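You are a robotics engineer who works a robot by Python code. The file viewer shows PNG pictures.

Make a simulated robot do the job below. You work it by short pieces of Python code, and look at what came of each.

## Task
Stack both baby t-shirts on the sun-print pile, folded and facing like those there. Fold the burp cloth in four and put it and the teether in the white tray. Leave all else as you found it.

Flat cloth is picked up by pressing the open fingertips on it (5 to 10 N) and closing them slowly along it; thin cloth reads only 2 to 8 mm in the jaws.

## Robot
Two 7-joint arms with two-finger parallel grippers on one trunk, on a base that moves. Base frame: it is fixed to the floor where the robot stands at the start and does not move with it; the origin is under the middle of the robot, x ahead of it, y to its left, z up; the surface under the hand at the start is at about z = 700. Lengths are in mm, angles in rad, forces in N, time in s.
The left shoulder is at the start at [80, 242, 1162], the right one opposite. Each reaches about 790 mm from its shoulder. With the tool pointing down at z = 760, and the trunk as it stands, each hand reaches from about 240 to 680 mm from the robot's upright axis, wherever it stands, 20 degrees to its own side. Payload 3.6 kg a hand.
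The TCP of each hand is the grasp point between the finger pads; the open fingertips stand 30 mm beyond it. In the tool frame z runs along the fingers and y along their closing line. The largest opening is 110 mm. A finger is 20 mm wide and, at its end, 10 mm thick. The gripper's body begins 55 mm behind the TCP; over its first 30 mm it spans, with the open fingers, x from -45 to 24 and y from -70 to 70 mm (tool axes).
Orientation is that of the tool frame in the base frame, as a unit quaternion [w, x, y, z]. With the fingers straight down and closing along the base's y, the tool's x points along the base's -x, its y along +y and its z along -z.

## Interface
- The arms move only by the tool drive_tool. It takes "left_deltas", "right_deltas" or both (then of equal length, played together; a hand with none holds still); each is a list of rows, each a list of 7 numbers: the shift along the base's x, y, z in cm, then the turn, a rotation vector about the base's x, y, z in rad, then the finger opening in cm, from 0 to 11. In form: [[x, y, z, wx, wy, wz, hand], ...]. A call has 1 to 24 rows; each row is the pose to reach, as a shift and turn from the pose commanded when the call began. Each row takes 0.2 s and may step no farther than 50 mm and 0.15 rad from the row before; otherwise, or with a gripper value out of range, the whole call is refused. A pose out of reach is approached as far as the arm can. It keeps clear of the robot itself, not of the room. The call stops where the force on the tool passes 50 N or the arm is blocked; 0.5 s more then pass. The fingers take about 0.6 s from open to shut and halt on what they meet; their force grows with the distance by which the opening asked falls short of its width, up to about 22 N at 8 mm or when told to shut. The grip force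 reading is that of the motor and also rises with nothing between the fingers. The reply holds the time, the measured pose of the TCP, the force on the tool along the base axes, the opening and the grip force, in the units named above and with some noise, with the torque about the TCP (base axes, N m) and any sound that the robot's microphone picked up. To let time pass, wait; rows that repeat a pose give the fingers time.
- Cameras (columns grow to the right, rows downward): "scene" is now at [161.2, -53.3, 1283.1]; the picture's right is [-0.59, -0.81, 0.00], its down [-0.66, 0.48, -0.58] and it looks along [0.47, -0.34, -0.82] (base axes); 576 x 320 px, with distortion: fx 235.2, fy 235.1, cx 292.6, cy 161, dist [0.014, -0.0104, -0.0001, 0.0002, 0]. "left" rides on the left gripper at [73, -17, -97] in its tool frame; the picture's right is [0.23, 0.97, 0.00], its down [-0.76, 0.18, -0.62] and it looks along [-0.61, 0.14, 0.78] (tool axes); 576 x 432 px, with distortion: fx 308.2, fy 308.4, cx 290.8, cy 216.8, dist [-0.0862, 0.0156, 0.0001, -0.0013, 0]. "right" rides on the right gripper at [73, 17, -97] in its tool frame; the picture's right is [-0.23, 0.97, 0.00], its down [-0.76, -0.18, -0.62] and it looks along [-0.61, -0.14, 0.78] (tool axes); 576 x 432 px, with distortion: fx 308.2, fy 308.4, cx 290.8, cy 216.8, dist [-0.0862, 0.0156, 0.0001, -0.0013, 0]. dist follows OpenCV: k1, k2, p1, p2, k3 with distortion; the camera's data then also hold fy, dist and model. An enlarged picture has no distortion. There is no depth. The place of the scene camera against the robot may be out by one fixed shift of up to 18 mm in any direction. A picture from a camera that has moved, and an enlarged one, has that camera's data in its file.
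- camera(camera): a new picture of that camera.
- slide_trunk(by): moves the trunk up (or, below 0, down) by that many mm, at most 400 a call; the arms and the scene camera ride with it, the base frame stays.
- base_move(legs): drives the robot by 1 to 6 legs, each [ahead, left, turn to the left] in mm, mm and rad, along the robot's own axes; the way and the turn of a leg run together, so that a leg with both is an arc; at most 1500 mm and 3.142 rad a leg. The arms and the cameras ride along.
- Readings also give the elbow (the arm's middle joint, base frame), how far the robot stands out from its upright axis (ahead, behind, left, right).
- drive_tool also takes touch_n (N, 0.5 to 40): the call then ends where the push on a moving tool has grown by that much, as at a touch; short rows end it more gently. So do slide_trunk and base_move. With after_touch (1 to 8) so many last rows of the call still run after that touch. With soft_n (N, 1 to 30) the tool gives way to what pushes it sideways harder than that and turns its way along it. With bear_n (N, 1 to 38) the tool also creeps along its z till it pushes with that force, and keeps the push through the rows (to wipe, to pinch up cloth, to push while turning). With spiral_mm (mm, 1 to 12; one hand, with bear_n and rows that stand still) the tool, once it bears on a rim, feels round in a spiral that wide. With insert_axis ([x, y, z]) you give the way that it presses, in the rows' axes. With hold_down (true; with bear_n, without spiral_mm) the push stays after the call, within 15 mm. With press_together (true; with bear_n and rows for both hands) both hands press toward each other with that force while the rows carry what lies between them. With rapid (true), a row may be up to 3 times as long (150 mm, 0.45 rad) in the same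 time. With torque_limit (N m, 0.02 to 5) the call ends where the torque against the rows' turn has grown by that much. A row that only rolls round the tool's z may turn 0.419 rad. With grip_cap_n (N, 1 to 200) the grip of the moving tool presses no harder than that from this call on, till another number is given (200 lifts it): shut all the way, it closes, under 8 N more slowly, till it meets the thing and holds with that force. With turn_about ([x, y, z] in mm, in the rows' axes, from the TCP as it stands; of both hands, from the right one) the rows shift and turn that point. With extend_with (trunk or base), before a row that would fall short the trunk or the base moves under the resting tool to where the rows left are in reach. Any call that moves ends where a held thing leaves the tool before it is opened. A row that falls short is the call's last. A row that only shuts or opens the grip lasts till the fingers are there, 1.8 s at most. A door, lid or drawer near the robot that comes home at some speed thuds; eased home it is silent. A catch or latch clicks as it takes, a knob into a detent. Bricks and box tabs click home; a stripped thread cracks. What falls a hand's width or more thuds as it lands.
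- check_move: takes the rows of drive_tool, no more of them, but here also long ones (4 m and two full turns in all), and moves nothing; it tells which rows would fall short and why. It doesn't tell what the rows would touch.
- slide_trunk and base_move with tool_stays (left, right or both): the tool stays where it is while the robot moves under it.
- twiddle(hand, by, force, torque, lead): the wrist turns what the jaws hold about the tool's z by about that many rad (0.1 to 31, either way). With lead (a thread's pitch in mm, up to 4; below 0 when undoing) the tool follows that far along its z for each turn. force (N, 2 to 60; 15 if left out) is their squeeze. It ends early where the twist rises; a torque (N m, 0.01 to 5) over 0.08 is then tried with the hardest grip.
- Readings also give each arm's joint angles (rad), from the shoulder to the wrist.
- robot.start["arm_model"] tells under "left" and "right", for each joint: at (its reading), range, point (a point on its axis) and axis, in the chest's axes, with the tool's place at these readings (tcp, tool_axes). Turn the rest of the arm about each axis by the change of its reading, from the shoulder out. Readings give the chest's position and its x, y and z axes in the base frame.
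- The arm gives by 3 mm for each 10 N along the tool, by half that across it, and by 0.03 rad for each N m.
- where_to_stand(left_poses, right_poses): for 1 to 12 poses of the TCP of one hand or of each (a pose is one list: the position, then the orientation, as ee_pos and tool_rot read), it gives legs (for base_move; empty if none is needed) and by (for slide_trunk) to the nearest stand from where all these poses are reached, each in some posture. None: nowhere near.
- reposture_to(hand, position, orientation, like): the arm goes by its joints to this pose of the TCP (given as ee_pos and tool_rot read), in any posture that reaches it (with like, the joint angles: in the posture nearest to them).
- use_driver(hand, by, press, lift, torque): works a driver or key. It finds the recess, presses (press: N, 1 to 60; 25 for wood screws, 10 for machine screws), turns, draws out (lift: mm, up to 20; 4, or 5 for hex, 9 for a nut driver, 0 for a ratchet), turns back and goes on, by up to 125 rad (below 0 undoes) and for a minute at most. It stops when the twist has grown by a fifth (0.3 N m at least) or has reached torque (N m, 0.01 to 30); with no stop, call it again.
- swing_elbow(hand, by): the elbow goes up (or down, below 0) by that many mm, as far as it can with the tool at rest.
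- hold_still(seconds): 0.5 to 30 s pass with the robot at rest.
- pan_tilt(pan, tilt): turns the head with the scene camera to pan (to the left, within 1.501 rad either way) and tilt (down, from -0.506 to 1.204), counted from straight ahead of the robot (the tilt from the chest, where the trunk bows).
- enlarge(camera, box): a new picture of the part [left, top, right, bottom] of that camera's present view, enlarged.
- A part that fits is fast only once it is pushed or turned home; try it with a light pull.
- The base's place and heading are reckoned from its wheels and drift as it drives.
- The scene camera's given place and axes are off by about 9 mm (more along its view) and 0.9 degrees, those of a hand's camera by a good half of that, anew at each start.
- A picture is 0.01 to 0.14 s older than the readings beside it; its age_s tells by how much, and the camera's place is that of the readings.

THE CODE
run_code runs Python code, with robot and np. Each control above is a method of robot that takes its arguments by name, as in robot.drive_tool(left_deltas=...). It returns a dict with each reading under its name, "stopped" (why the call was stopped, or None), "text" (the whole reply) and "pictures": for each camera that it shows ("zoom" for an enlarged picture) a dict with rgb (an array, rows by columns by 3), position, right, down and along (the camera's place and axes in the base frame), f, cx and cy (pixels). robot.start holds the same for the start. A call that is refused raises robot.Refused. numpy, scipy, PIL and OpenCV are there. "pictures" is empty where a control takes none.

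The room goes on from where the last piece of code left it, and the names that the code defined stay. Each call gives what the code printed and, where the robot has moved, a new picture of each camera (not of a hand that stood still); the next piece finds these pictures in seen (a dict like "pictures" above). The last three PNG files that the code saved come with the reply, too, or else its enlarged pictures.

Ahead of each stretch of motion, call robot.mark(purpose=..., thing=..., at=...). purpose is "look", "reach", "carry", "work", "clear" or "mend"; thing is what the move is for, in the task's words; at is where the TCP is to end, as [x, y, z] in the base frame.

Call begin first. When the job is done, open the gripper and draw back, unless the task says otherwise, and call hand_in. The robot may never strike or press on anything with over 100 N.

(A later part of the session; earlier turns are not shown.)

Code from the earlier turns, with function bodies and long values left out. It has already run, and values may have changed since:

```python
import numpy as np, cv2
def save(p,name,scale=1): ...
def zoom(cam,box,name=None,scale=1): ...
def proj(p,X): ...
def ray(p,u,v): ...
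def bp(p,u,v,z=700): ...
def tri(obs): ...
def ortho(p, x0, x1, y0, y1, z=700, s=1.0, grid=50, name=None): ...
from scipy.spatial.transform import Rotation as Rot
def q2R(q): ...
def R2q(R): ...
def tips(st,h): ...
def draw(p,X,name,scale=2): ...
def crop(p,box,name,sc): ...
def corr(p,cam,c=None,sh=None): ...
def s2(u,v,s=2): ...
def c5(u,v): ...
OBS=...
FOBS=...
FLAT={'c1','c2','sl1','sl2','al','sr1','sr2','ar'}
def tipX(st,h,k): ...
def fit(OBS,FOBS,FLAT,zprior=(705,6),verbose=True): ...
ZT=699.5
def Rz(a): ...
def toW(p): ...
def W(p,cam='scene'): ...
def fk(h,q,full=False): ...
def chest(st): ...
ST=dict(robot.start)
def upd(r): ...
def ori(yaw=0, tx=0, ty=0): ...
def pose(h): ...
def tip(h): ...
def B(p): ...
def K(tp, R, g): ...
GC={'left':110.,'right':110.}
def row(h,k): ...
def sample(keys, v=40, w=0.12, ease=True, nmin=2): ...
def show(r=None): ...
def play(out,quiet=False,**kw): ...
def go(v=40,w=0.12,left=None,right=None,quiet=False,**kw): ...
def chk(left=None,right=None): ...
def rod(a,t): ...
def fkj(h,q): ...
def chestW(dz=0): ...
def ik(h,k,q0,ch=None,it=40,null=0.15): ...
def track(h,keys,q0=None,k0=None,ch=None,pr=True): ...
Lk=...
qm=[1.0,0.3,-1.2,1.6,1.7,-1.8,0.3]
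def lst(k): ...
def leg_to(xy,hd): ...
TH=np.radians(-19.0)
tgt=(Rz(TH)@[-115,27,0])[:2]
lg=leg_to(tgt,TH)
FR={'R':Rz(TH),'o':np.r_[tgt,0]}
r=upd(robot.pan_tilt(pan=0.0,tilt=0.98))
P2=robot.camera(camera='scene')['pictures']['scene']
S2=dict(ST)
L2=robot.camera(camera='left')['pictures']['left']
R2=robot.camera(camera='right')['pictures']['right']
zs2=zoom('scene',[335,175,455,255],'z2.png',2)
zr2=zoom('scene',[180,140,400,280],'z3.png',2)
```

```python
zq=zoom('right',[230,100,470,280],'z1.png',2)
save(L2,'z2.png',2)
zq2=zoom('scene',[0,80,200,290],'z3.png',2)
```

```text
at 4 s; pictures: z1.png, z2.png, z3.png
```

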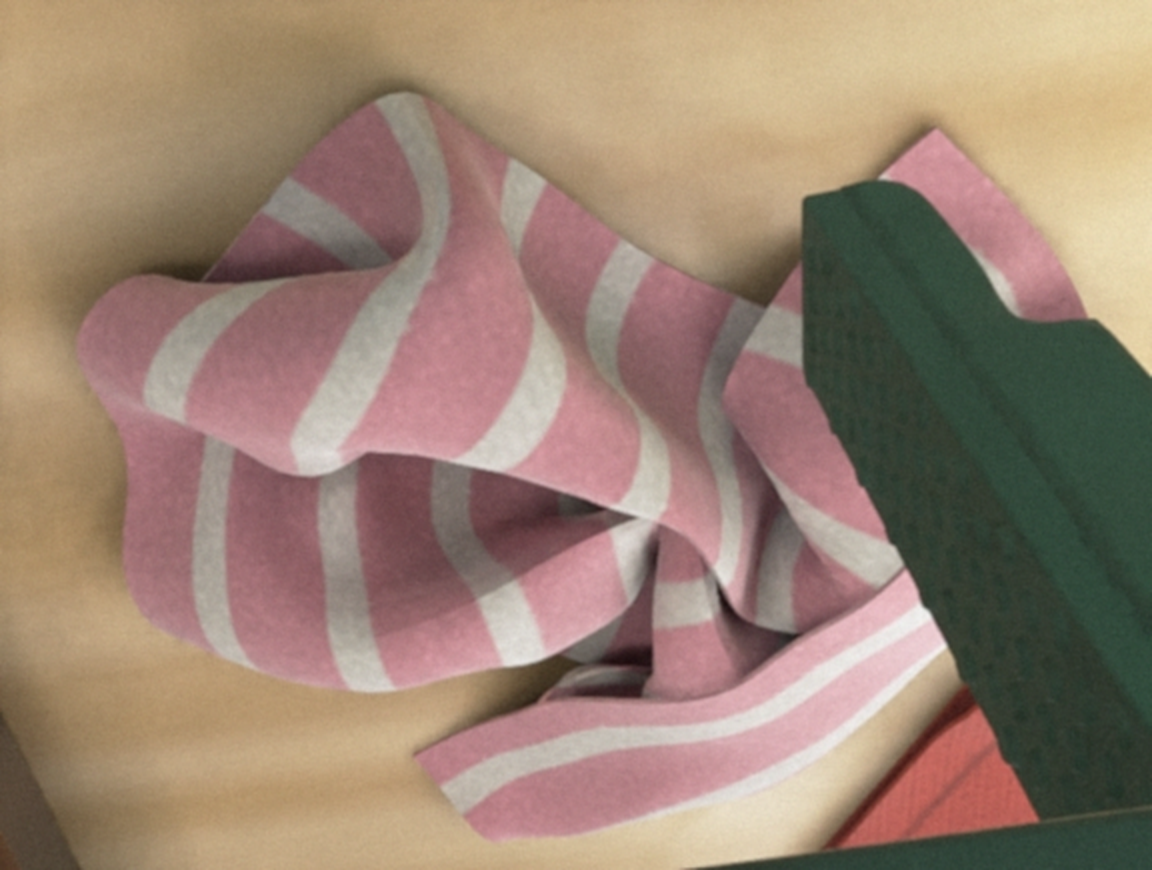

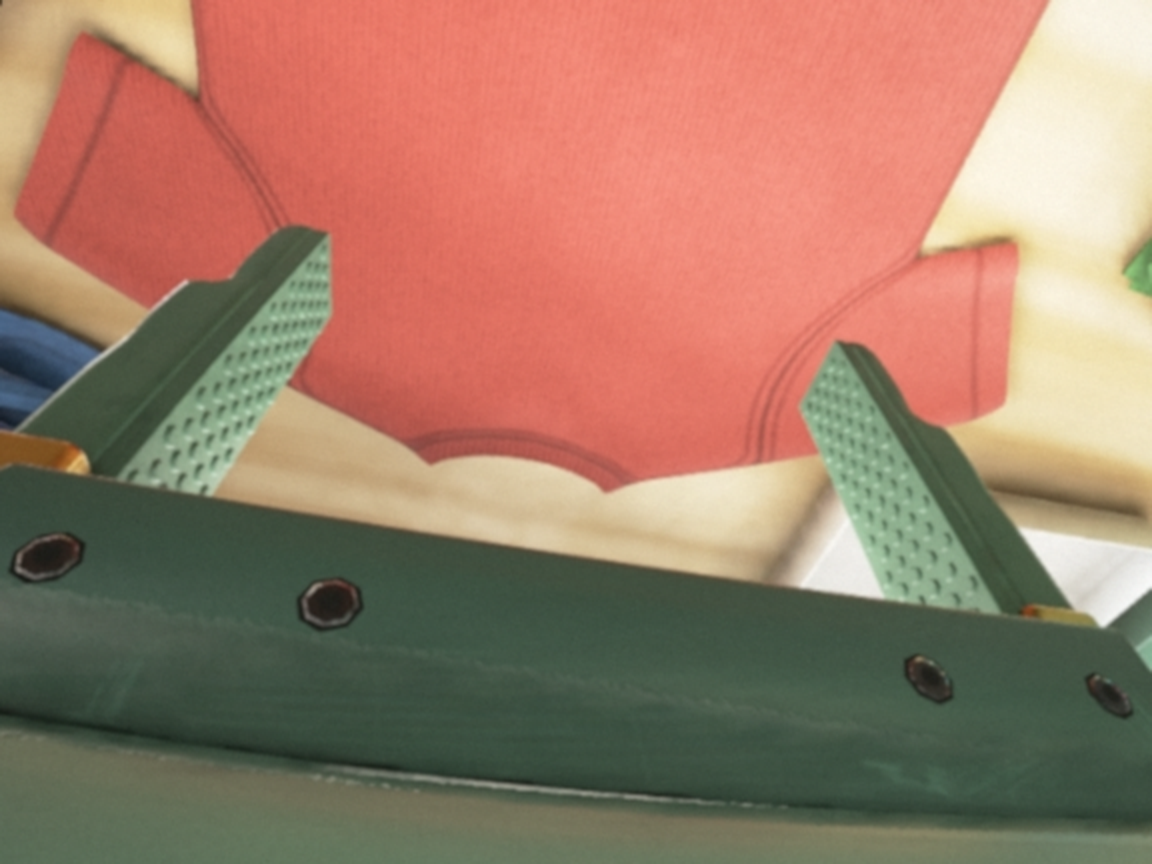

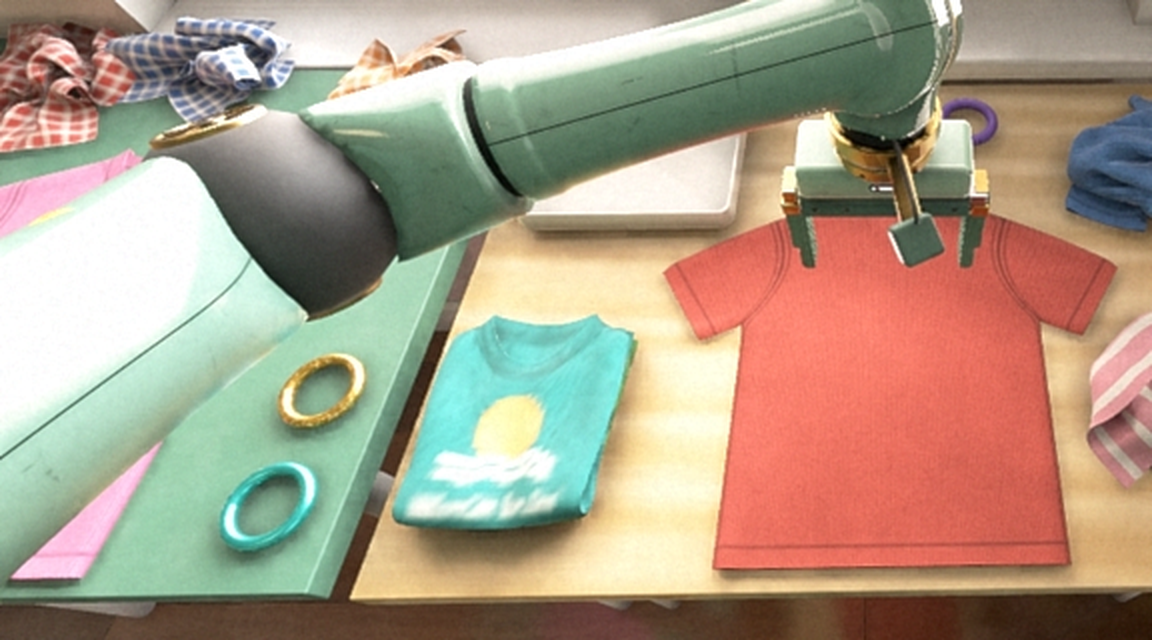

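```python
OBS+=[('Bsl1',zr2,'scene',s2(220,137),1),('Bsl2',zr2,'scene',s2(276,241),1),('Bal',zr2,'scene',s2(339,216),1),
('Bsr1',zr2,'scene',s2(909,129),1),('Bsr2',zr2,'scene',s2(857,232),1),('Bar',zr2,'scene',s2(793,210),1),('Bhr',zr2,'scene',s2(839,580),1),
('Bsl1',L2,'left',s2(1004,404),1),('Bsl2',L2,'left',s2(1018,241),1),('Bal',L2,'left',s2(920,256),1),
('Bsr1',L2,'left',s2(14,215),1),('Bsr2',L2,'left',s2(81,33),1),('Bar',L2,'left',s2(198,98),1),('Bhr',R2,'right',(500.5,39.5),1),
('Bk1',zs2,'scene',s2(349,533),1.5),('Bk1',zq,'right',s2(936,127),2),('Bk2',zs2,'scene',s2(614,124),1.5),('Bk2',zq,'right',s2(413,755),2)]
FLAT|={'Bsl1','Bsl2','Bal','Bsr1','Bsr2','Bar','Bhr'}
FOBS+=[(S2,'left',(1,1,0),zr2,'scene',s2(451,129),1.5),(S2,'left',(1,-1,0),zr2,'scene',s2(669,129),1.5),(S2,'right',(1,1,0),zs2,'scene',s2(752,627),3)]
CAL,SHIFT,zt,PT=fit(OBS,FOBS,FLAT)
def w(X): return FR['R'].T@(X-FR['o'])
for k,v in PT.items():
    if k[0]=='B': print(k,w(v).round(0))
def at(p,u,v,z=None,cam='scene',s=2): return bp(W(p,cam),*s2(u,v,s),ZT if z is None else z).round(1)
print('hl',at(zr2,294,586),'c1',at(L2,606,492,cam='left'),'c2',at(L2,429,464,cam='left'))
for n,uv,z in(('collarL',(494,315),725),('collarR',(597,315),725),('shL',(455,338),725),('shR',(634,334),722),('nearL',(394,518),725),('nearR',(586,516),725),('pinkhem',(80,578),700),('pinksh',(134,150),700)): print(n,at(zq2,*uv,z))
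```

```text
{'scene': array([-0.129,  6.372, -6.448, -0.001,  0.007,  0.006]), 'left': array([ 0.002,  3.326, 12.547,  0.007, -0.01 ,  0.006]), 'right': array([ 4.227, -4.589,  1.587, -0.013, -0.005, -0.005])} [-0.736 -8.338  0.758] 699.5331010335359 cost 37.58782552547779 165
{'Bal': array([395.4,  40.7, 699.5]), 'Bar': array([ 309.3, -221.7,  699.1]), 'Bhr': array([ 111.2, -154. ,  699.7]), 'Bk1': array([ 146.4, -221.5,  702.9]), 'Bk2': array([ 237.6, -373.8,  704.2]), 'Bsl1': array([475.2, 100.3, 699.4]), 'Bsl2': array([391.5,  79.9, 699.6]), 'Bsr1': array([ 337.8, -317.2,  699.3]), 'Bsr2': array([ 283.6, -252.5,  699. ]), 'al': array([394. ,  38.6, 699.4]), 'ar': array([ 305.2, -222. ,  699.8]), 'c1': array([510.1, -97.6, 699.4]), 'c2': array([ 479.8, -184.2,  700.2]), 'g1': array([407.1, 129.1, 702. ]), 'sl1': array([473.9,  98. , 699.8]), 'sl2': array([390.1,  77.7, 699.6]), 'sr1': array([ 338.9, -315.2,  698.5]), 'sr2': array([ 278.8, -251. ,  700.2]), 't1': array([432. , 156.1, 725.5]), 't2': array([404.2, 126.8, 722.1]), 't3': array([411.4, 134.2, 720. ])}
[-0.2 -0.2 -0.5 -0.1 -0.2 -0.  -0.2 -0.4  0.5 -0.2  0.6  2.7 -0.4  0.6
  0.1 -0.6 -0.   0.2 -0.2  0.3  0.2  0.3  0.4  0.2 -0.2  0.4 -0.5  0.2
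  0.2  1.  -0.5 -0.   0.1 -0.4 -0.3  0.4 -0.9  0.4  1.2  2.2 -0.4  0.6
 -1.4  0.7  0.1  0.1  0.1  0.2  0.1  0.1  0.1  0.2  0.1  0.1  0.1  0.2
  0.1  0.1  0.1  0.2  0.1  0.  -0.3 -0.5 -0.2 -0.3 -0.1 -0.6 -0.  -1.
 -0.4 -0.6 -0.  -0.5  0.1  0.1 -0.3 -0.6 -0.1 -0.4 -0.  -0.5  0.1 -0.9
 -0.3 -0.5 -0.2 -0.6  0.1 -0.2  0.  -0.3 -0.2  0.2 -0.3  0.4  0.7 -0.
 -0.5 -0.6  0.8  1.5  1.8 -0.8 -0.8  0.4  0.6  0.1  0.4  1.9 -0.3 -0.9
 -0.6  0.2 -0.  -0.8  0.6  0.8  0.5 -0.8  0.2 -0.9  0.5 -0.8 -0.7 -1.2
  0.1  0.4]
Bal [476. 140. 700.]
Bar [ 480. -136.  699.]
Bhr [ 270. -136.  700.]
Bk1 [ 326. -189.  703.]
Bk2 [ 461. -303.  704.]
Bsl1 [532. 223. 699.]
Bsl2 [459. 176. 700.]
Bsr1 [ 538. -217.  699.]
Bsr2 [ 465. -173.  699.]
hl [268.  136.6 699.5] c1 [630.   49.6 699.5] c2 [631.7 -41.6 699.5]
collarL [472.5 354.8 725. ]
collarR [472.2 263.4 725. ]
shL [449.9 381.4 725. ]
shR [454.9 227.8 722. ]
nearL [299.8 374.9 725. ]
nearR [300.8 230.8 725. ]
pinkhem [263.  610.7 700. ]
pinksh [689.4 825.7 700. ]
at 4 s; pictures: none, as the robot has not moved
```

```python
kR=K([305,70,800],ori(90,10),32)
qR,ep,er,pts=ik('right',kR,qm,it=80);print(qR,ep,er,pts[3])
cp,cR=chestW();q0=np.array(ST['right_joint angles'])
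for t in np.linspace(0,1,11):
    T,R,pts,J=fkj('right',q0+t*(qR-q0));print(round(t,1),(cR@T+cp).round(0),(cR@R)[:,2].round(2),'elb',(cR@pts[3]+cp).round(0))
# the other wrist branch
for seed in([1,.2,-1.4,1.8,-0.5,1.8,-1.5],[1,.2,-1.4,1.8,-2.5,1.8,2],[1,.2,-1.4,1.8,0,1.8,2]):
    print(ik('right',kR,seed,it=80)[:3])
```

```text
[ 1.128  0.132 -1.541  1.965  1.566 -1.913  0.821] 4.496113211745403e-13 4.1442514487776935e-16 [ 340.026 -253.509  983.325]
0.0 [ 282. -298.  851.] [-0.  0. -1.] elb [ 206. -529. 1198.]
0.1 [ 275. -268.  856.] [-0.04  0.36 -0.93] elb [ 153. -548. 1183.]
0.2 [ 304. -230.  880.] [ 0.13  0.68 -0.72] elb [ 110. -555. 1147.]
0.3 [ 359. -210.  912.] [ 0.42  0.8  -0.42] elb [  84. -549. 1097.]
0.4 [ 416. -209.  928.] [ 0.68  0.7  -0.2 ] elb [  81. -532. 1042.]
0.5 [ 460. -201.  914.] [ 0.83  0.53 -0.16] elb [  99. -503.  989.]
0.6 [ 482. -158.  880.] [ 0.84  0.45 -0.31] elb [ 137. -465.  948.]
0.7 [472. -79. 848.] [ 0.7   0.49 -0.52] elb [ 189. -419.  925.]
0.8 [427.   5. 832.] [ 0.44  0.54 -0.72] elb [ 245. -366.  924.]
0.9 [361.  58. 828.] [ 0.16  0.45 -0.88] elb [ 298. -311.  945.]
1.0 [305.  65. 830.] [ 0.    0.17 -0.98] elb [ 340. -254.  983.]
(array([ 1.843, -0.08 , -2.152,  1.966, -2.081,  0.977, -2.843]), np.float64(2.0544394338345684e-13), 6.232706474555594e-16)
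(array([ 1.22 ,  0.131, -1.622,  1.966, -2.699,  1.8  ,  2.838]), np.float64(2.3480185464362513e-13), 2.1289032415425309e-16)
(array([ 1.245,  0.13 , -1.643,  1.966, -2.671,  1.769,  2.866]), np.float64(2.5776155819154743e-13), 9.732243930108657e-17)
at 4 s; pictures: none, as the robot has not moved
```

```python
gL=np.array([502,189.,ZT]);RgL=ori(-90,-20)
robot.mark(purpose="reach",thing="red baby t-shirt, left sleeve",at=B(K(gL,RgL,0)[0]))
r=go(v=45,w=0.135,left=[K([496,150,775],ori(-70,-15),50),K(gL+[0,0,22],RgL,36)])
gR=np.array([297,127.,ZT]);RgR=ori(90,10)
robot.mark(purpose="reach",thing="red baby t-shirt, left hem corner",at=B(K(gR,RgR,0)[0]))
r=upd(robot.reposture_to(hand='right',position=B(kR[0]),orientation=R2q(FR['R']@kR[1]),like=[float(x) for x in qR]));show(r)
```

```text
left tip [501.9 188.9 721.4] z [-0.   -0.34 -0.94] gap 36.0 grip 0.1 F [-0.1 -0.1  0. ] q [ 0.85  0.66 -0.96  1.48  1.66 -1.53 -0.55]
right tip [ 282.3 -297.9  820.3] z [-0.  0. -1.] gap 110.0 grip 0.0 F [ 0.1 -0.4  0.1] q [-0.9   1.94  0.41  2.52 -2.4   1.22 -2.13]
t 7.5 stopped None
["left joints allow a turn about the tool's z of: [2.443, -3.491]"]
left tip [502.2 189.2 721.6] z [-0.   -0.34 -0.94] gap 36.0 grip 0.0 F [-0.1 -0.  -0.2] q [ 0.84  0.65 -0.94  1.48  1.66 -1.56 -0.54]
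right tip [305.1  70.  800. ] z [ 0.    0.17 -0.99] gap 110.0 grip 0.2 F [ 0.4 -0.4 -0.2] q [ 1.16  0.13 -1.57  1.97  1.57 -1.88  0.83]
t 12.2 stopped None
at 12 s; pictures: scene, right, left
```

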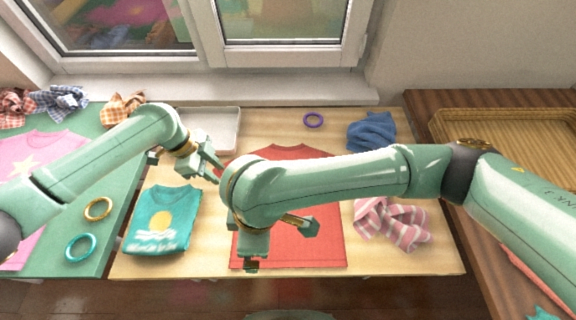

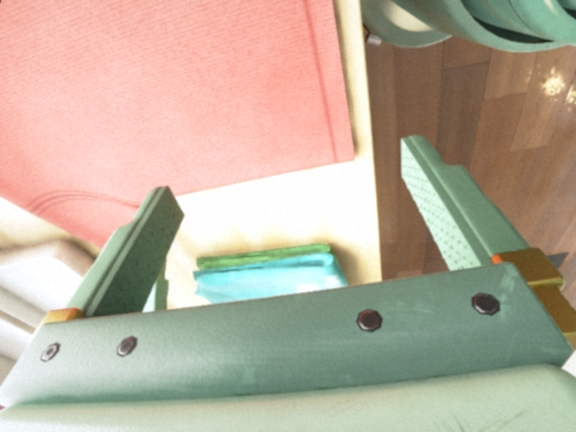

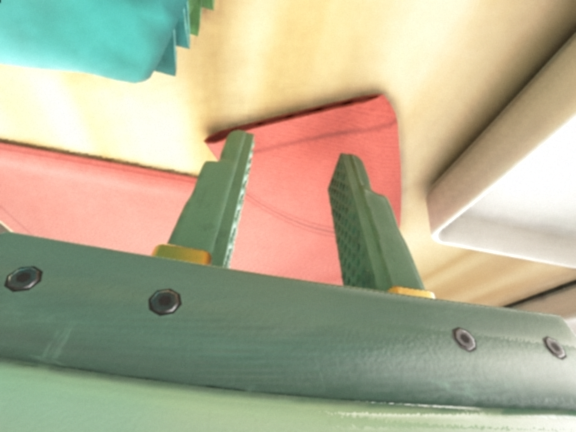

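```python
gL=np.array([503,186.,ZT]);RgL=ori(-90,0)
gR=np.array([299,127.,ZT]);RgR=ori(90,0)
GC['right']=110
r=go(v=30,left=[K(gL+[0,0,16],ori(-90,-5),36),K(gL+[0,0,9],RgL,36)],right=[K(gR+[0,-3,35],RgR,38),K(gR+[0,0,9],RgR,36)])
def still(h,n,g=None): return [[0,0,0,0,0,0,(GC[h] if g is None else g)/10]]*n
r=upd(robot.drive_tool(left_deltas=still('left',4),right_deltas=still('right',4),bear_n=7));show(r)
```

```text
left tip [503.3 185.7 708.7] z [ 0. -0. -1.] gap 36.0 grip 0.0 F [-0.1  0.1 -0.2] q [ 0.95  0.53 -1.13  1.47  1.47 -1.79 -0.2 ]
right tip [299.3 126.7 708.1] z [-0.  0. -1.] gap 33.6 grip 0.0 F [ 0.3 -0.1  0.5] q [ 1.04 -0.17 -1.7   1.45  1.46 -1.82  0.7 ]
t 13.8 stopped None
["left joints allow a turn about the tool's z of: [2.793, -3.142]", "right joints allow a turn about the tool's z of: [2.269, -3.665]"]
left tip [503.  186.3 704.3] z [ 0.01  0.   -1.  ] gap 36.0 grip 0.0 F [0.1 1.1 7.9] q [ 0.95  0.52 -1.13  1.46  1.46 -1.78 -0.22]
right tip [298.5 127.3 705.3] z [-0.01  0.   -1.  ] gap 33.8 grip 0.2 F [ 0.7 -1.   7.8] q [ 1.04 -0.17 -1.7   1.44  1.46 -1.81  0.68]
t 14.8 stopped None
["left joints allow a turn about the tool's z of: [2.793, -3.316]", "right joints allow a turn about the tool's z of: [2.443, -3.665]"]
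at 15 s; pictures: scene, right, left
```

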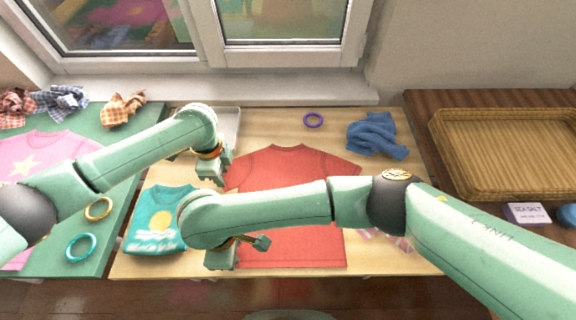

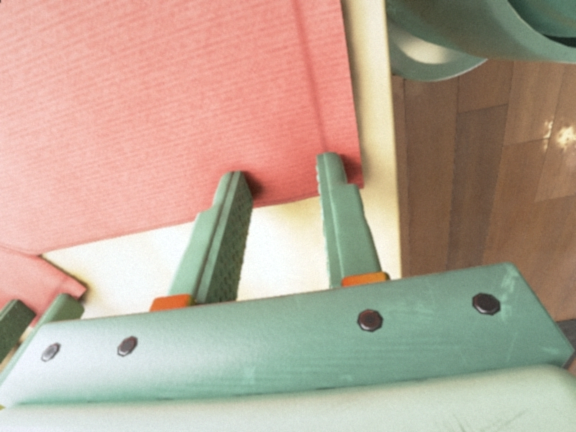

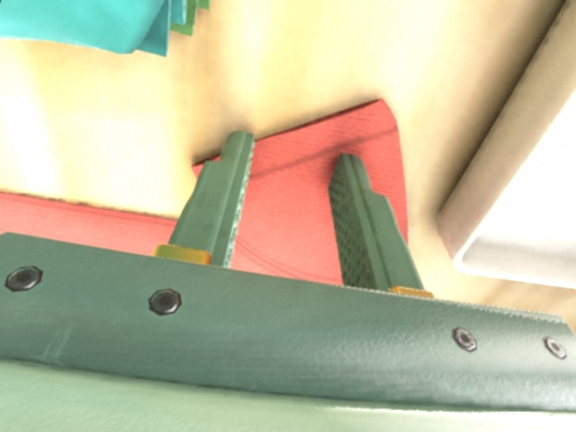

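```python
def pinch(shifts,bear=7,step=4.5,gend=6):
    # shifts: hand -> unit direction (work frame) along which the hand follows, so one finger stays put (or None)
    g0={h:ST[h+'_finger_gap'] for h in shifts}
    n=int(np.ceil((max(g0.values())-gend)/step));a={}
    for h,d in shifts.items():
        rows=[]
        for g in list(np.linspace(g0[h],gend,n+1)[1:])+[0,0]:
            s=np.zeros(3) if d is None else FR['R']@np.array(d,float)*(g0[h]-max(g,gend))/2/10
            rows.append([*s,0,0,0,g/10])
        a[h+'_deltas']=rows;GC[h]=0
    r=upd(robot.drive_tool(**a,bear_n=bear));show(r);return r
robot.mark(purpose="work",thing="red baby t-shirt, pinch the left side",at=B(K(gL,RgL,0)[0]))
r=pinch({'left':None,'right':[1,0,0]})
zoom('left',[180,60,440,260],'z1.png',1);zoom('right',[160,80,420,280],'z2.png',1);
```

```text
left tip [503.  185.7 704.3] z [ 0.01 -0.   -1.  ] gap 3.6 grip 22.0 F [-0.   0.6  8.1] q [ 0.94  0.52 -1.13  1.46  1.46 -1.78 -0.22]
right tip [311.5 127.7 705.5] z [-0.  0. -1.] gap 3.6 grip 21.9 F [-1.   0.5  6.2] q [ 1.04 -0.17 -1.68  1.41  1.45 -1.8   0.64]
t 18.8 stopped None
["left joints allow a turn about the tool's z of: [2.793, -3.491]", "right joints allow a turn about the tool's z of: [2.443, -3.665]"]
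at 19 s; pictures: scene, right, left, z1.png, z2.png
```

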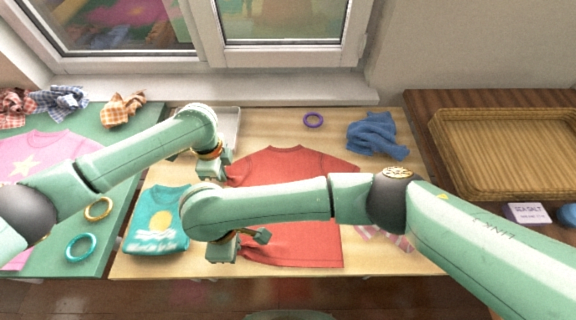

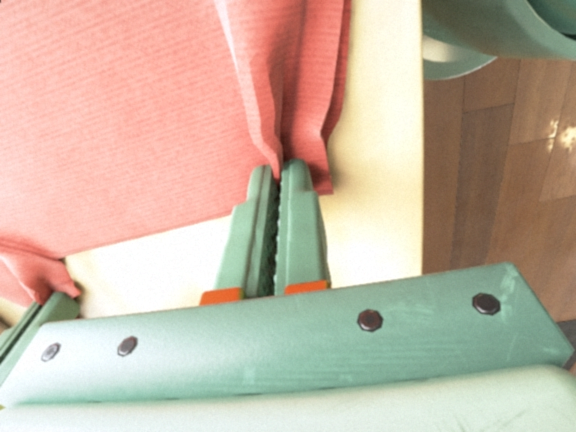

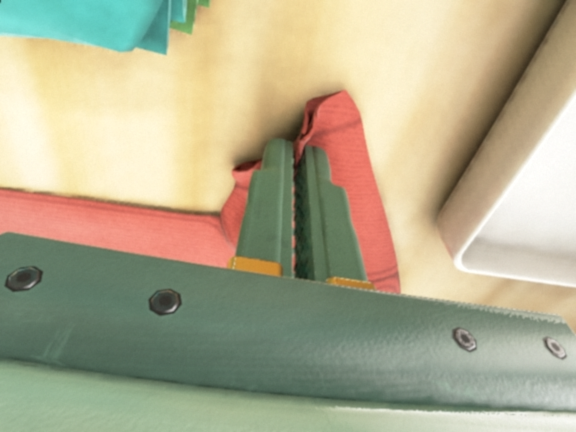

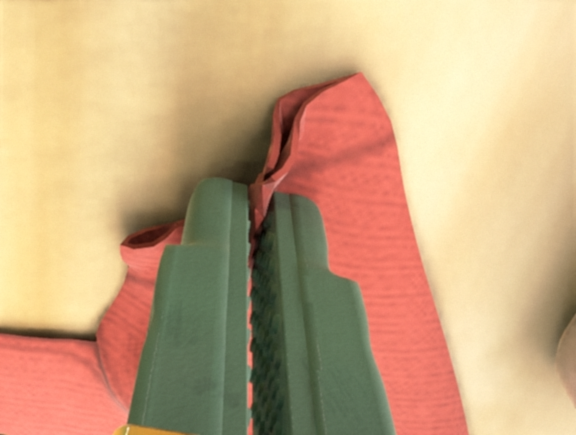

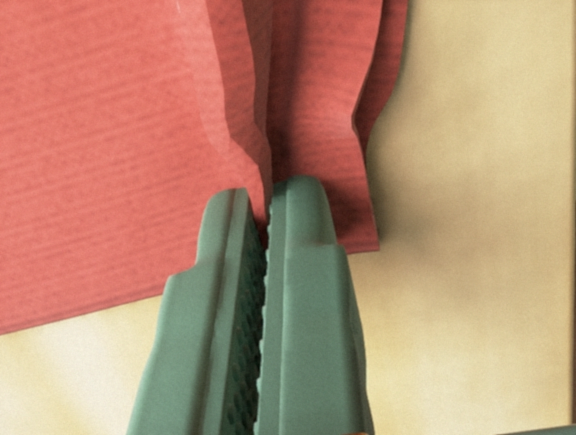

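```python
def arc(h,end,height,R1,n=8,g=0):
    from scipy.spatial.transform import Slerp
    a=tip(h);R0_=pose(h)[1];sl=Slerp([0,1],Rot.from_matrix([R0_,R1]));end=np.array(end,float);ks=[]
    for t in np.linspace(0,1,n+1)[1:]:
        s=(1-np.cos(np.pi*t))/2
        ks.append(K(a+s*(end-a)+[0,0,height*np.sin(np.pi*t)],sl(t).as_matrix(),g))
    return ks
Lk=arc('left',[503,-28,722],84,ori(-90,18,-8));Rk=arc('right',[311,29,717],38,ori(90,33))
r=robot.check_move(left_deltas=[row('left',k) for k in Lk],right_deltas=[row('right',k) for k in Rk]);print(r['text'])
if 'every row' in r['text']:
    robot.mark(purpose="work",thing="red baby t-shirt, fold the left side in",at=B(Lk[-1][0]))
    r=go(v=24,left=Lk,right=Rk)
```

```text
every row is in reach
left tip [502.7 -27.5 719.3] z [ 0.13  0.3  -0.94] gap 3.6 grip 22.1 F [-1.   0.4  0.2] q [ 1.14 -0.22 -1.46  0.89  1.36 -1.96  0.21]
right tip [312.6  28.7 717.7] z [ 0.    0.55 -0.83] gap 3.6 grip 22.3 F [1.  1.3 7.9] q [ 0.83  0.53 -1.51  1.98  1.07 -1.09  0.16]
t 22.1 stopped None
["left joints allow a turn about the tool's z of: [3.142, -2.967]", "right joints allow a turn about the tool's z of: [3.316, -4.538]"]
at 22 s; pictures: scene, right, left
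```

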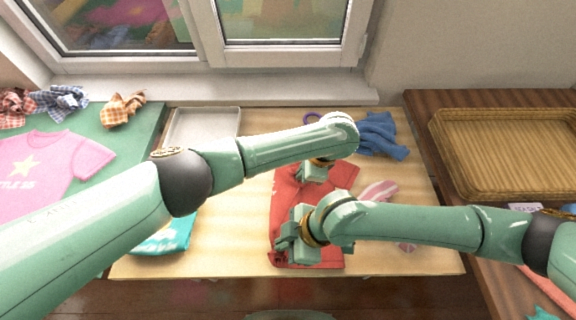

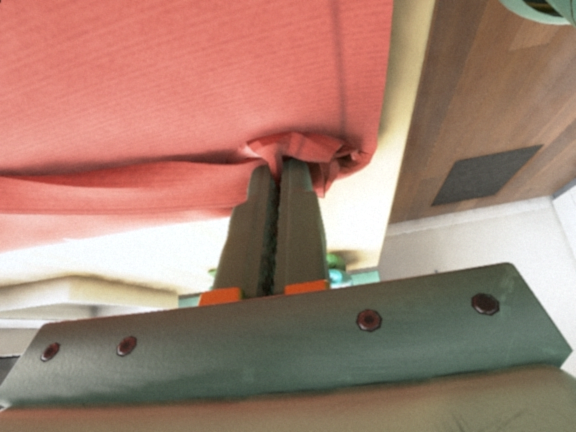

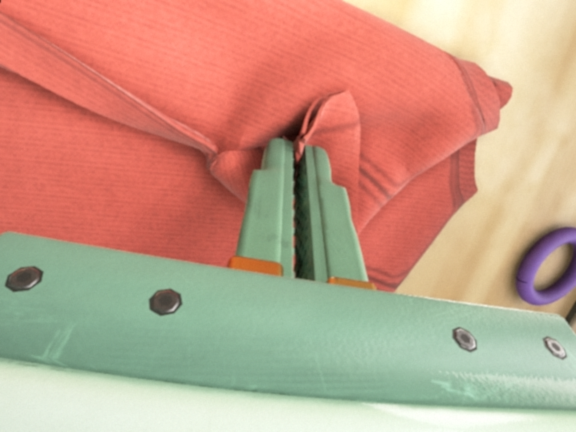

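```python
def top(name='o1.png',box=(230,680,-260,260),s=2,z=None,px=None):
    x0,x1,y0,y1=box;z=ZT+6 if z is None else z
    p=robot.camera(camera='scene')['pictures']['scene']
    uv=proj(W(p),[[x,y,z] for x in(x0,x1) for y in(y0,y1)])
    b=[int(max(0,uv[:,0].min())),int(max(0,uv[:,1].min())),int(min(576,uv[:,0].max()+1)),int(min(320,uv[:,1].max()+1))]
    zz=zoom('scene',b);ortho(W(zz),x0,x1,y0,y1,z=z,s=s,name=name);return zz
zz=top()
zoom('left',[0,0,576,300],'z1.png',2);zoom('right',[150,80,420,260],'z2.png',2);
```

```text
at 22 s; pictures: o1.png, z1.png, z2.png
```

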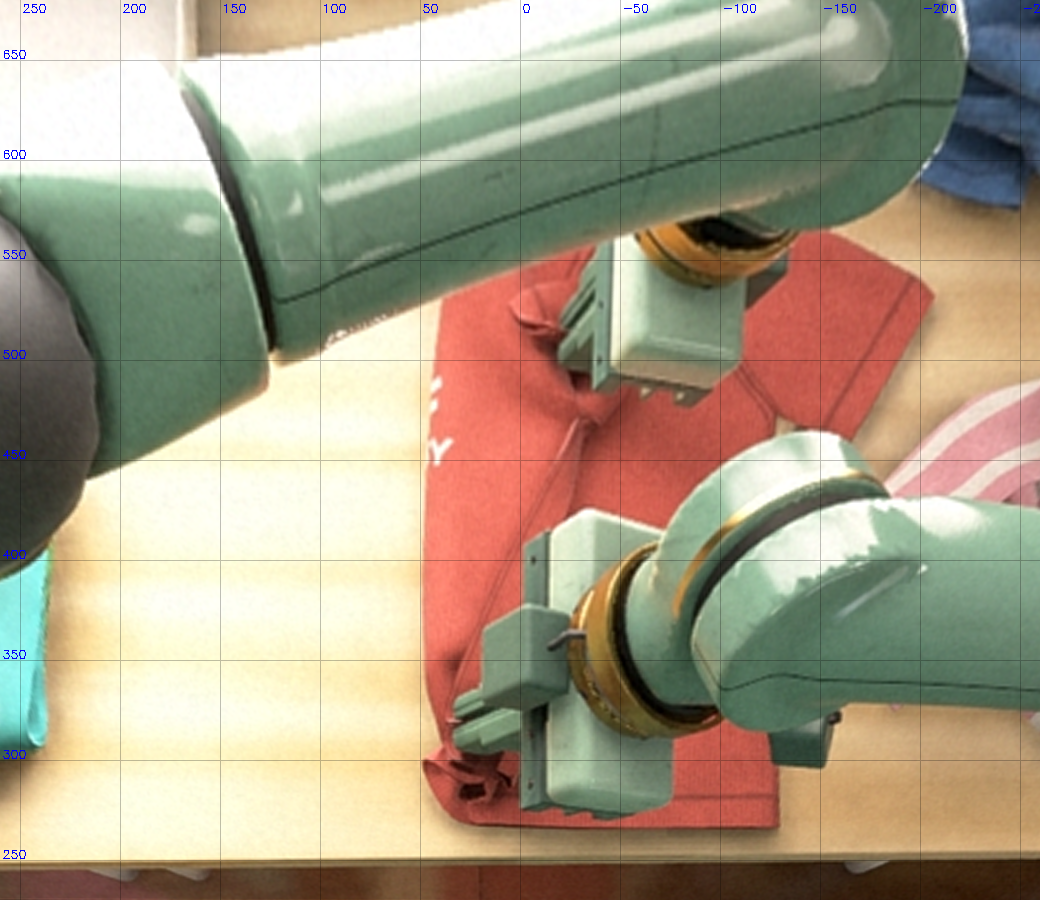

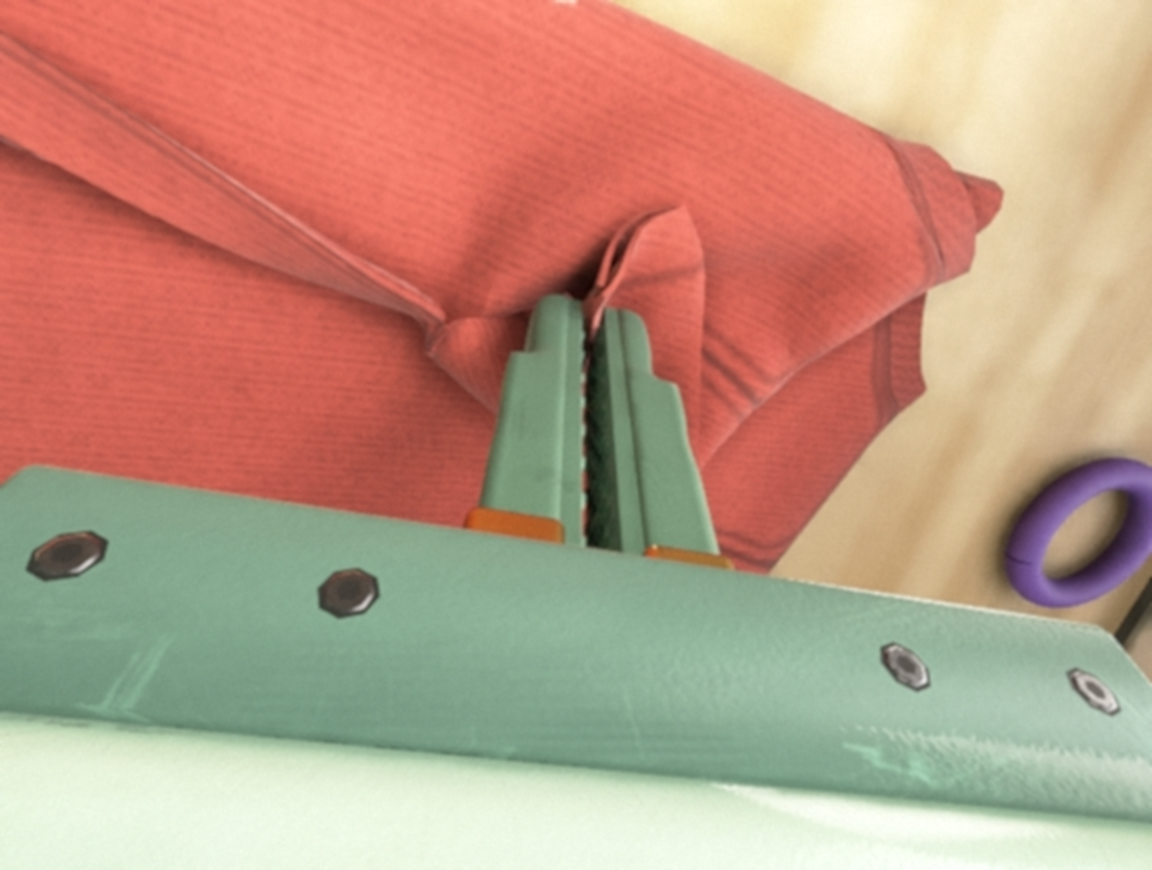

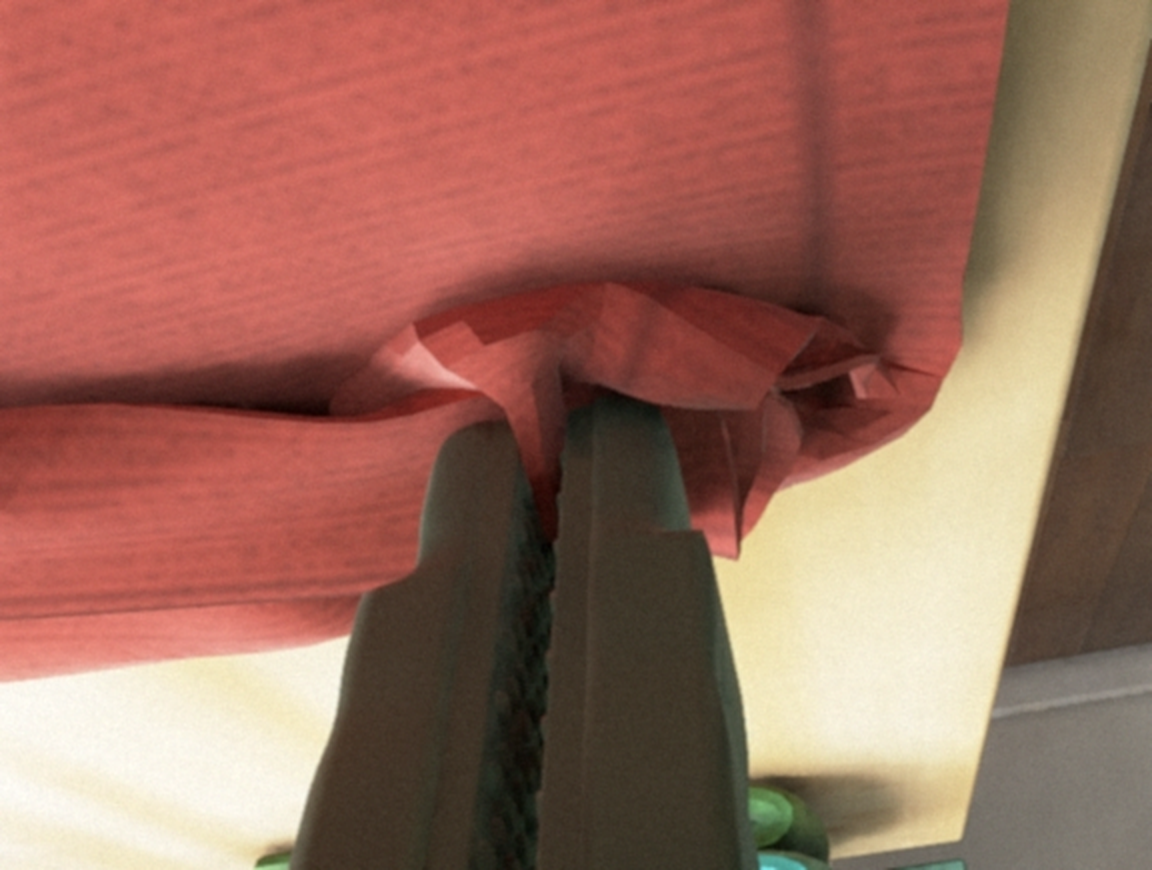

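```python
robot.mark(purpose="mend",thing="red baby t-shirt, lay the left side back flat",at=B([503,190,738]))
Lk=arc('left',[503,190,710],84,ori(-90,0));Rk=arc('right',[311,131,710],40,ori(90,0))
r=go(v=26,left=Lk,right=Rk)
zz=top()
```

```text
left tip [503.4 189.6 709.8] z [-0.    0.01 -1.  ] gap 3.6 grip 22.1 F [-0.4 -0.1 -0.2] q [ 0.94  0.53 -1.1   1.47  1.47 -1.82 -0.21]
right tip [310.7 130.6 706.7] z [-0.01 -0.01 -1.  ] gap 3.4 grip 22.0 F [0.6 0.2 1.1] q [ 1.05 -0.19 -1.69  1.39  1.48 -1.8   0.65]
t 25.3 stopped None
["left joints allow a turn about the tool's z of: [2.793, -3.142]", "right joints allow a turn about the tool's z of: [2.443, -3.665]"]
at 25 s; pictures: scene, right, left, o1.png
```

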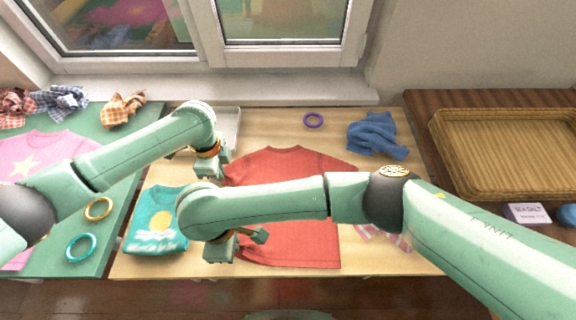

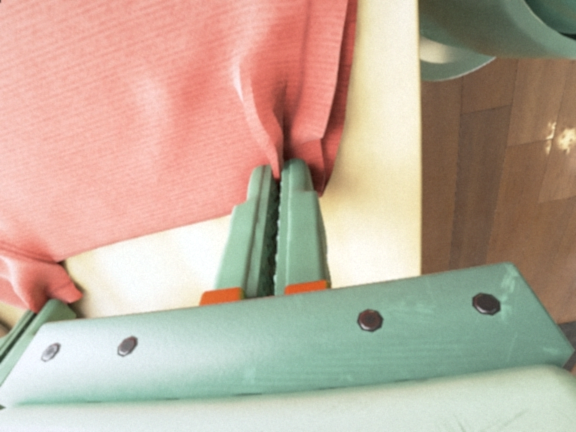

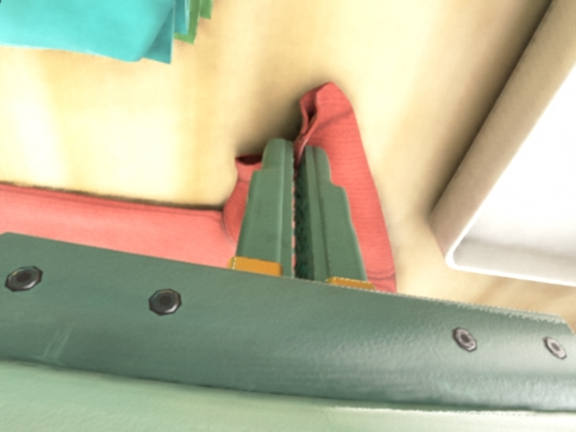

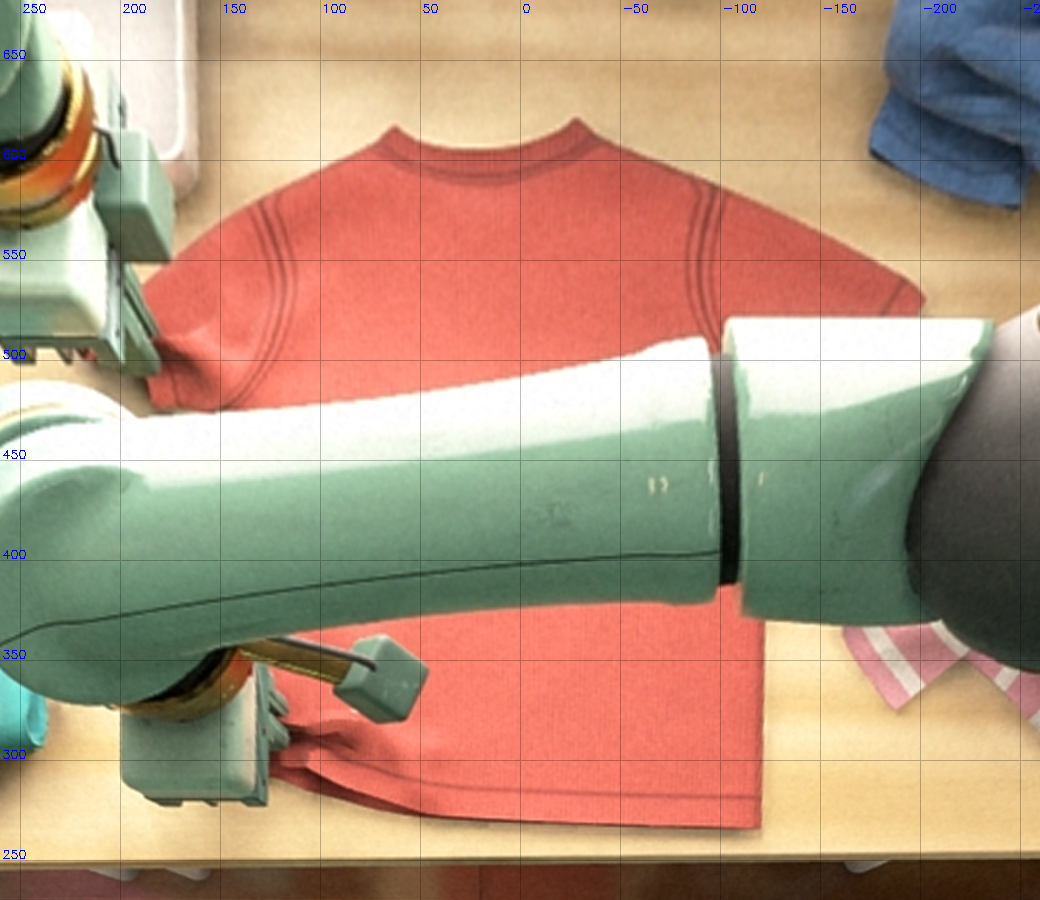

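```python
def unpinch(shifts,g=36,bear=3,n=5):
    a={}
    for h,d in shifts.items():
        g0=ST[h+'_finger_gap'];rows=[[0,0,0,0,0,0,0]]*2
        for gg in np.linspace(g0,g,n+1)[1:]:
            s=np.zeros(3) if d is None else FR['R']@np.array(d,float)*(gg-g0)/2/10
            rows=rows+[[*s,0,0,0,gg/10]]
        a[h+'_deltas']=rows;GC[h]=g
    r=upd(robot.drive_tool(**a,bear_n=bear));show(r);return r
r=unpinch({'left':None,'right':[-1,0,0]})
robot.mark(purpose="reach",thing="red baby t-shirt, left sleeve end and hem corner",at=B([500,192,735]))
tl,tr=tip('left'),tip('right')
r=go(v=30,w=0.135,left=[K(tl+[0,0,16],ori(-93),36),K([500,192,735],ori(-147),26)],right=[K(tr+[0,0,16],ori(95),36),K([290,128,735],ori(180),26)])
```

```text
left tip [503.1 190.3 706.5] z [-0.    0.01 -1.  ] gap 36.2 grip 0.0 F [-0.3 -0.   0. ] q [ 0.94  0.52 -1.1   1.46  1.47 -1.81 -0.22]
right tip [295.  130.7 706. ] z [-0.01 -0.01 -1.  ] gap 35.6 grip 0.2 F [ 0.6 -0.1  2.1] q [ 1.04 -0.19 -1.71  1.43  1.47 -1.82  0.7 ]
t 27.1 stopped None
["left joints allow a turn about the tool's z of: [2.793, -3.142]", "right joints allow a turn about the tool's z of: [2.269, -3.665]"]
left tip [499.7 192.1 735.5] z [ 0.  0. -1.] gap 27.2 grip 0.1 F [-0.2 -0.2 -0.1] q [ 0.98  0.58 -1.12  1.55  1.55 -1.87 -1.13]
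right tip [290.1 128.1 734.1] z [ 0.  0. -1.] gap 26.8 grip 0.1 F [ 0.6 -0.2  0.2] q [ 1.12 -0.18 -1.73  1.54  1.54 -1.84 -0.78]
t 30.2 stopped None
["left joints allow a turn about the tool's z of: [1.745, -4.014]", "right joints allow a turn about the tool's z of: [3.84, -2.094]"]
at 30 s; pictures: scene, right, left
```

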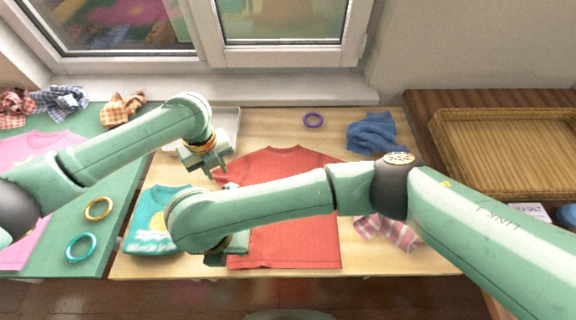

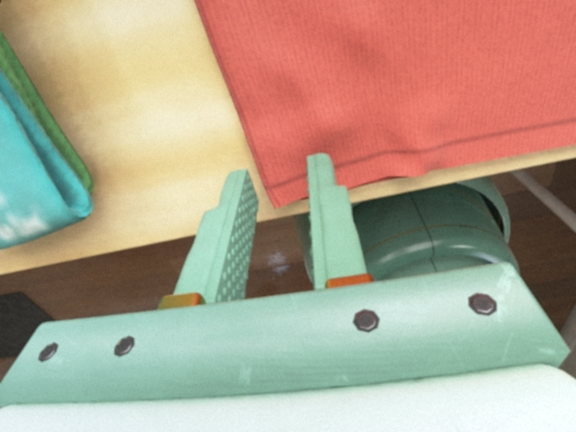

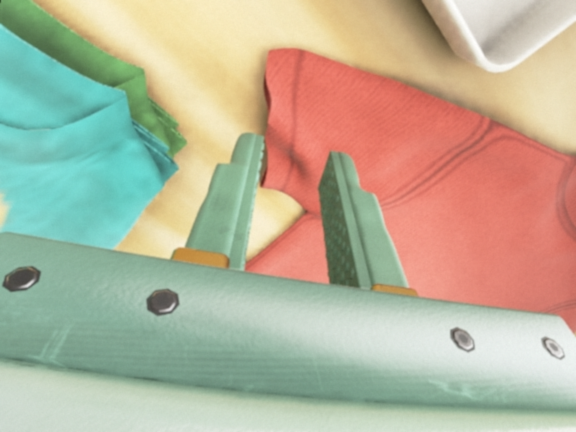

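```python
zc_=ZT+5
for n,uv in(('sl1',(270,50)),('slmid',(266,120)),('sl2',(262,186)),('armpit',(304,211))): print(n,at(seen['left'],*uv,zc_,'left',1))
for n,uv in(('hem corner',(274,208)),('side',(196,0)),('hem',(575,147))): print(n,at(seen['right'],*uv,zc_,'right',1))
zz=top()
```

```text
sl1 [520.1 228.5 704.5]
slmid [495.1 207.5 704.5]
sl2 [464.7 182.4 704.5]
armpit [469.9 152.2 704.5]
hem corner [252.1 144.2 704.5]
side [365.7 148.3 704.5]
hem [258.8 -33.5 704.5]
at 30 s; pictures: o1.png
```

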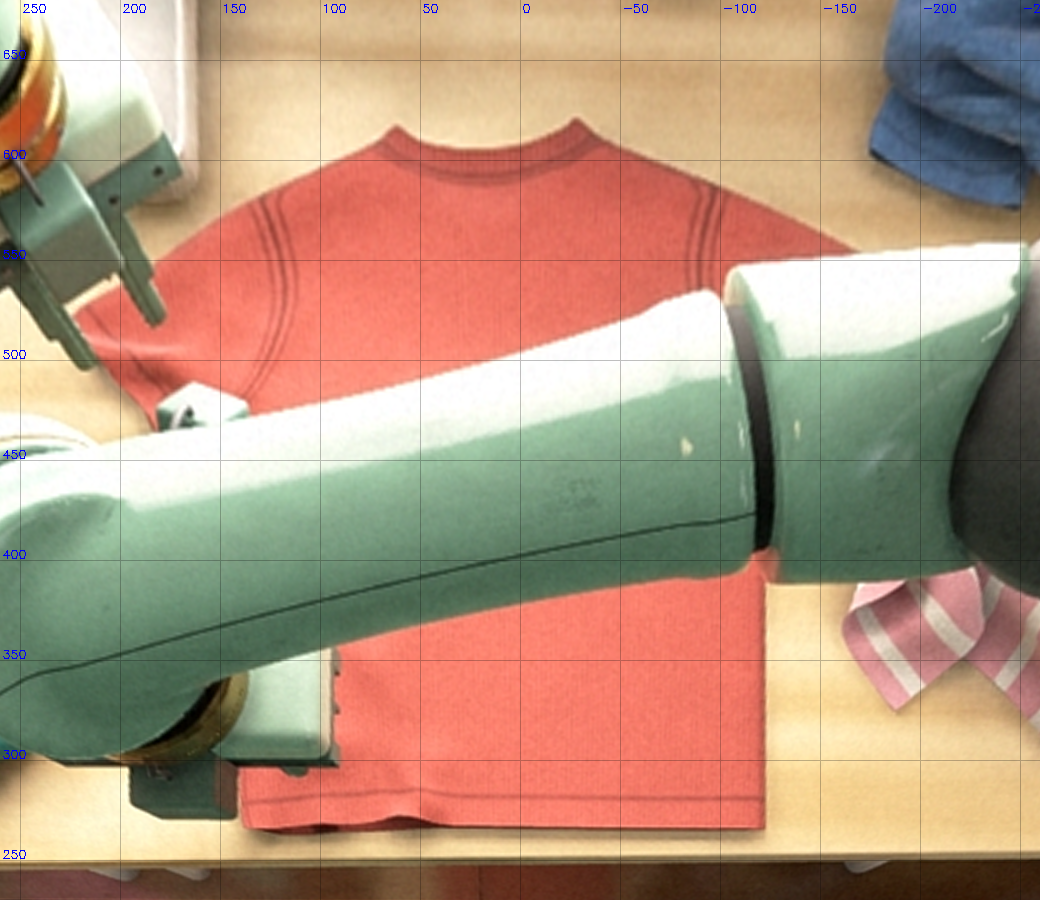

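```python
def pinch(shifts,bear=7,step=4.2,gend=5.5,pre=3,quiet=False):
    g0={h:ST[h+'_finger_gap'] for h in shifts}
    n=int(np.ceil((max(g0.values())-gend)/step));n=min(n,int((min(g0.values())-gend)/3.3));a={}
    for h,d in shifts.items():
        rows=[[0,0,0,0,0,0,GC[h]/10]]*pre
        for g in list(np.linspace(g0[h],gend,n+1)[1:-1])+[0,0]:
            s=np.zeros(3) if d is None else FR['R']@np.array(d,float)*(g0[h]-max(g,4))/2/10
            rows=rows+[[*s,0,0,0,g/10]]
        a[h+'_deltas']=rows;GC[h]=0
    r=upd(robot.drive_tool(**a,bear_n=bear))
    if not quiet: show(r)
    return r
dL=np.array([0.62,-0.78,0])
pL=np.array([497,207,708.])+dL*18.5;pR=np.array([282,143-16.5,708.])
robot.mark(purpose="reach",thing="red baby t-shirt, left sleeve end and hem corner",at=B(pL+[0,0,26]))
r=go(v=20,left=[K(pL,ori(-142),24)],right=[K(pR,ori(180),22)])
robot.mark(purpose="work",thing="red baby t-shirt, pinch the left side",at=B(pL+dL*10+[0,0,26]))
r=pinch({'left':dL,'right':[0,-1,0]})
zoom('left',[180,60,440,260],'z1.png',1);zoom('right',[160,80,420,280],'z2.png',1);
```

```text
left tip [508.4 192.1 707.6] z [-0.   -0.01 -1.  ] gap 24.4 grip 0.1 F [-0.1 -0.   0.2] q [ 0.95  0.53 -1.11  1.44  1.48 -1.78 -1.16]
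right tip [281.5 126.5 708.7] z [-0. -0. -1.] gap 21.8 grip 0.0 F [0.3 0.  0. ] q [ 1.07 -0.18 -1.76  1.5   1.48 -1.8  -0.8 ]
t 31.6 stopped None
["left joints allow a turn about the tool's z of: [1.745, -4.189]", "right joints allow a turn about the tool's z of: [3.84, -2.094]"]
left tip [514.8 184.7 704.5] z [-0. -0. -1.] gap 4.6 grip 6.6 F [-1.3  1.8  6.7] q [ 0.96  0.49 -1.12  1.39  1.47 -1.78 -1.17]
right tip [281.2 118.8 706. ] z [ 0.01  0.   -1.  ] gap 0.0 grip 1.9 F [0.7 1.8 6. ] q [ 1.07 -0.15 -1.76  1.53  1.46 -1.79 -0.8 ]
t 33.4 stopped None
["left joints allow a turn about the tool's z of: [1.745, -4.189]", "right joints allow a turn about the tool's z of: [3.84, -2.094]"]
at 33 s; pictures: scene, right, left, z1.png, z2.png
```

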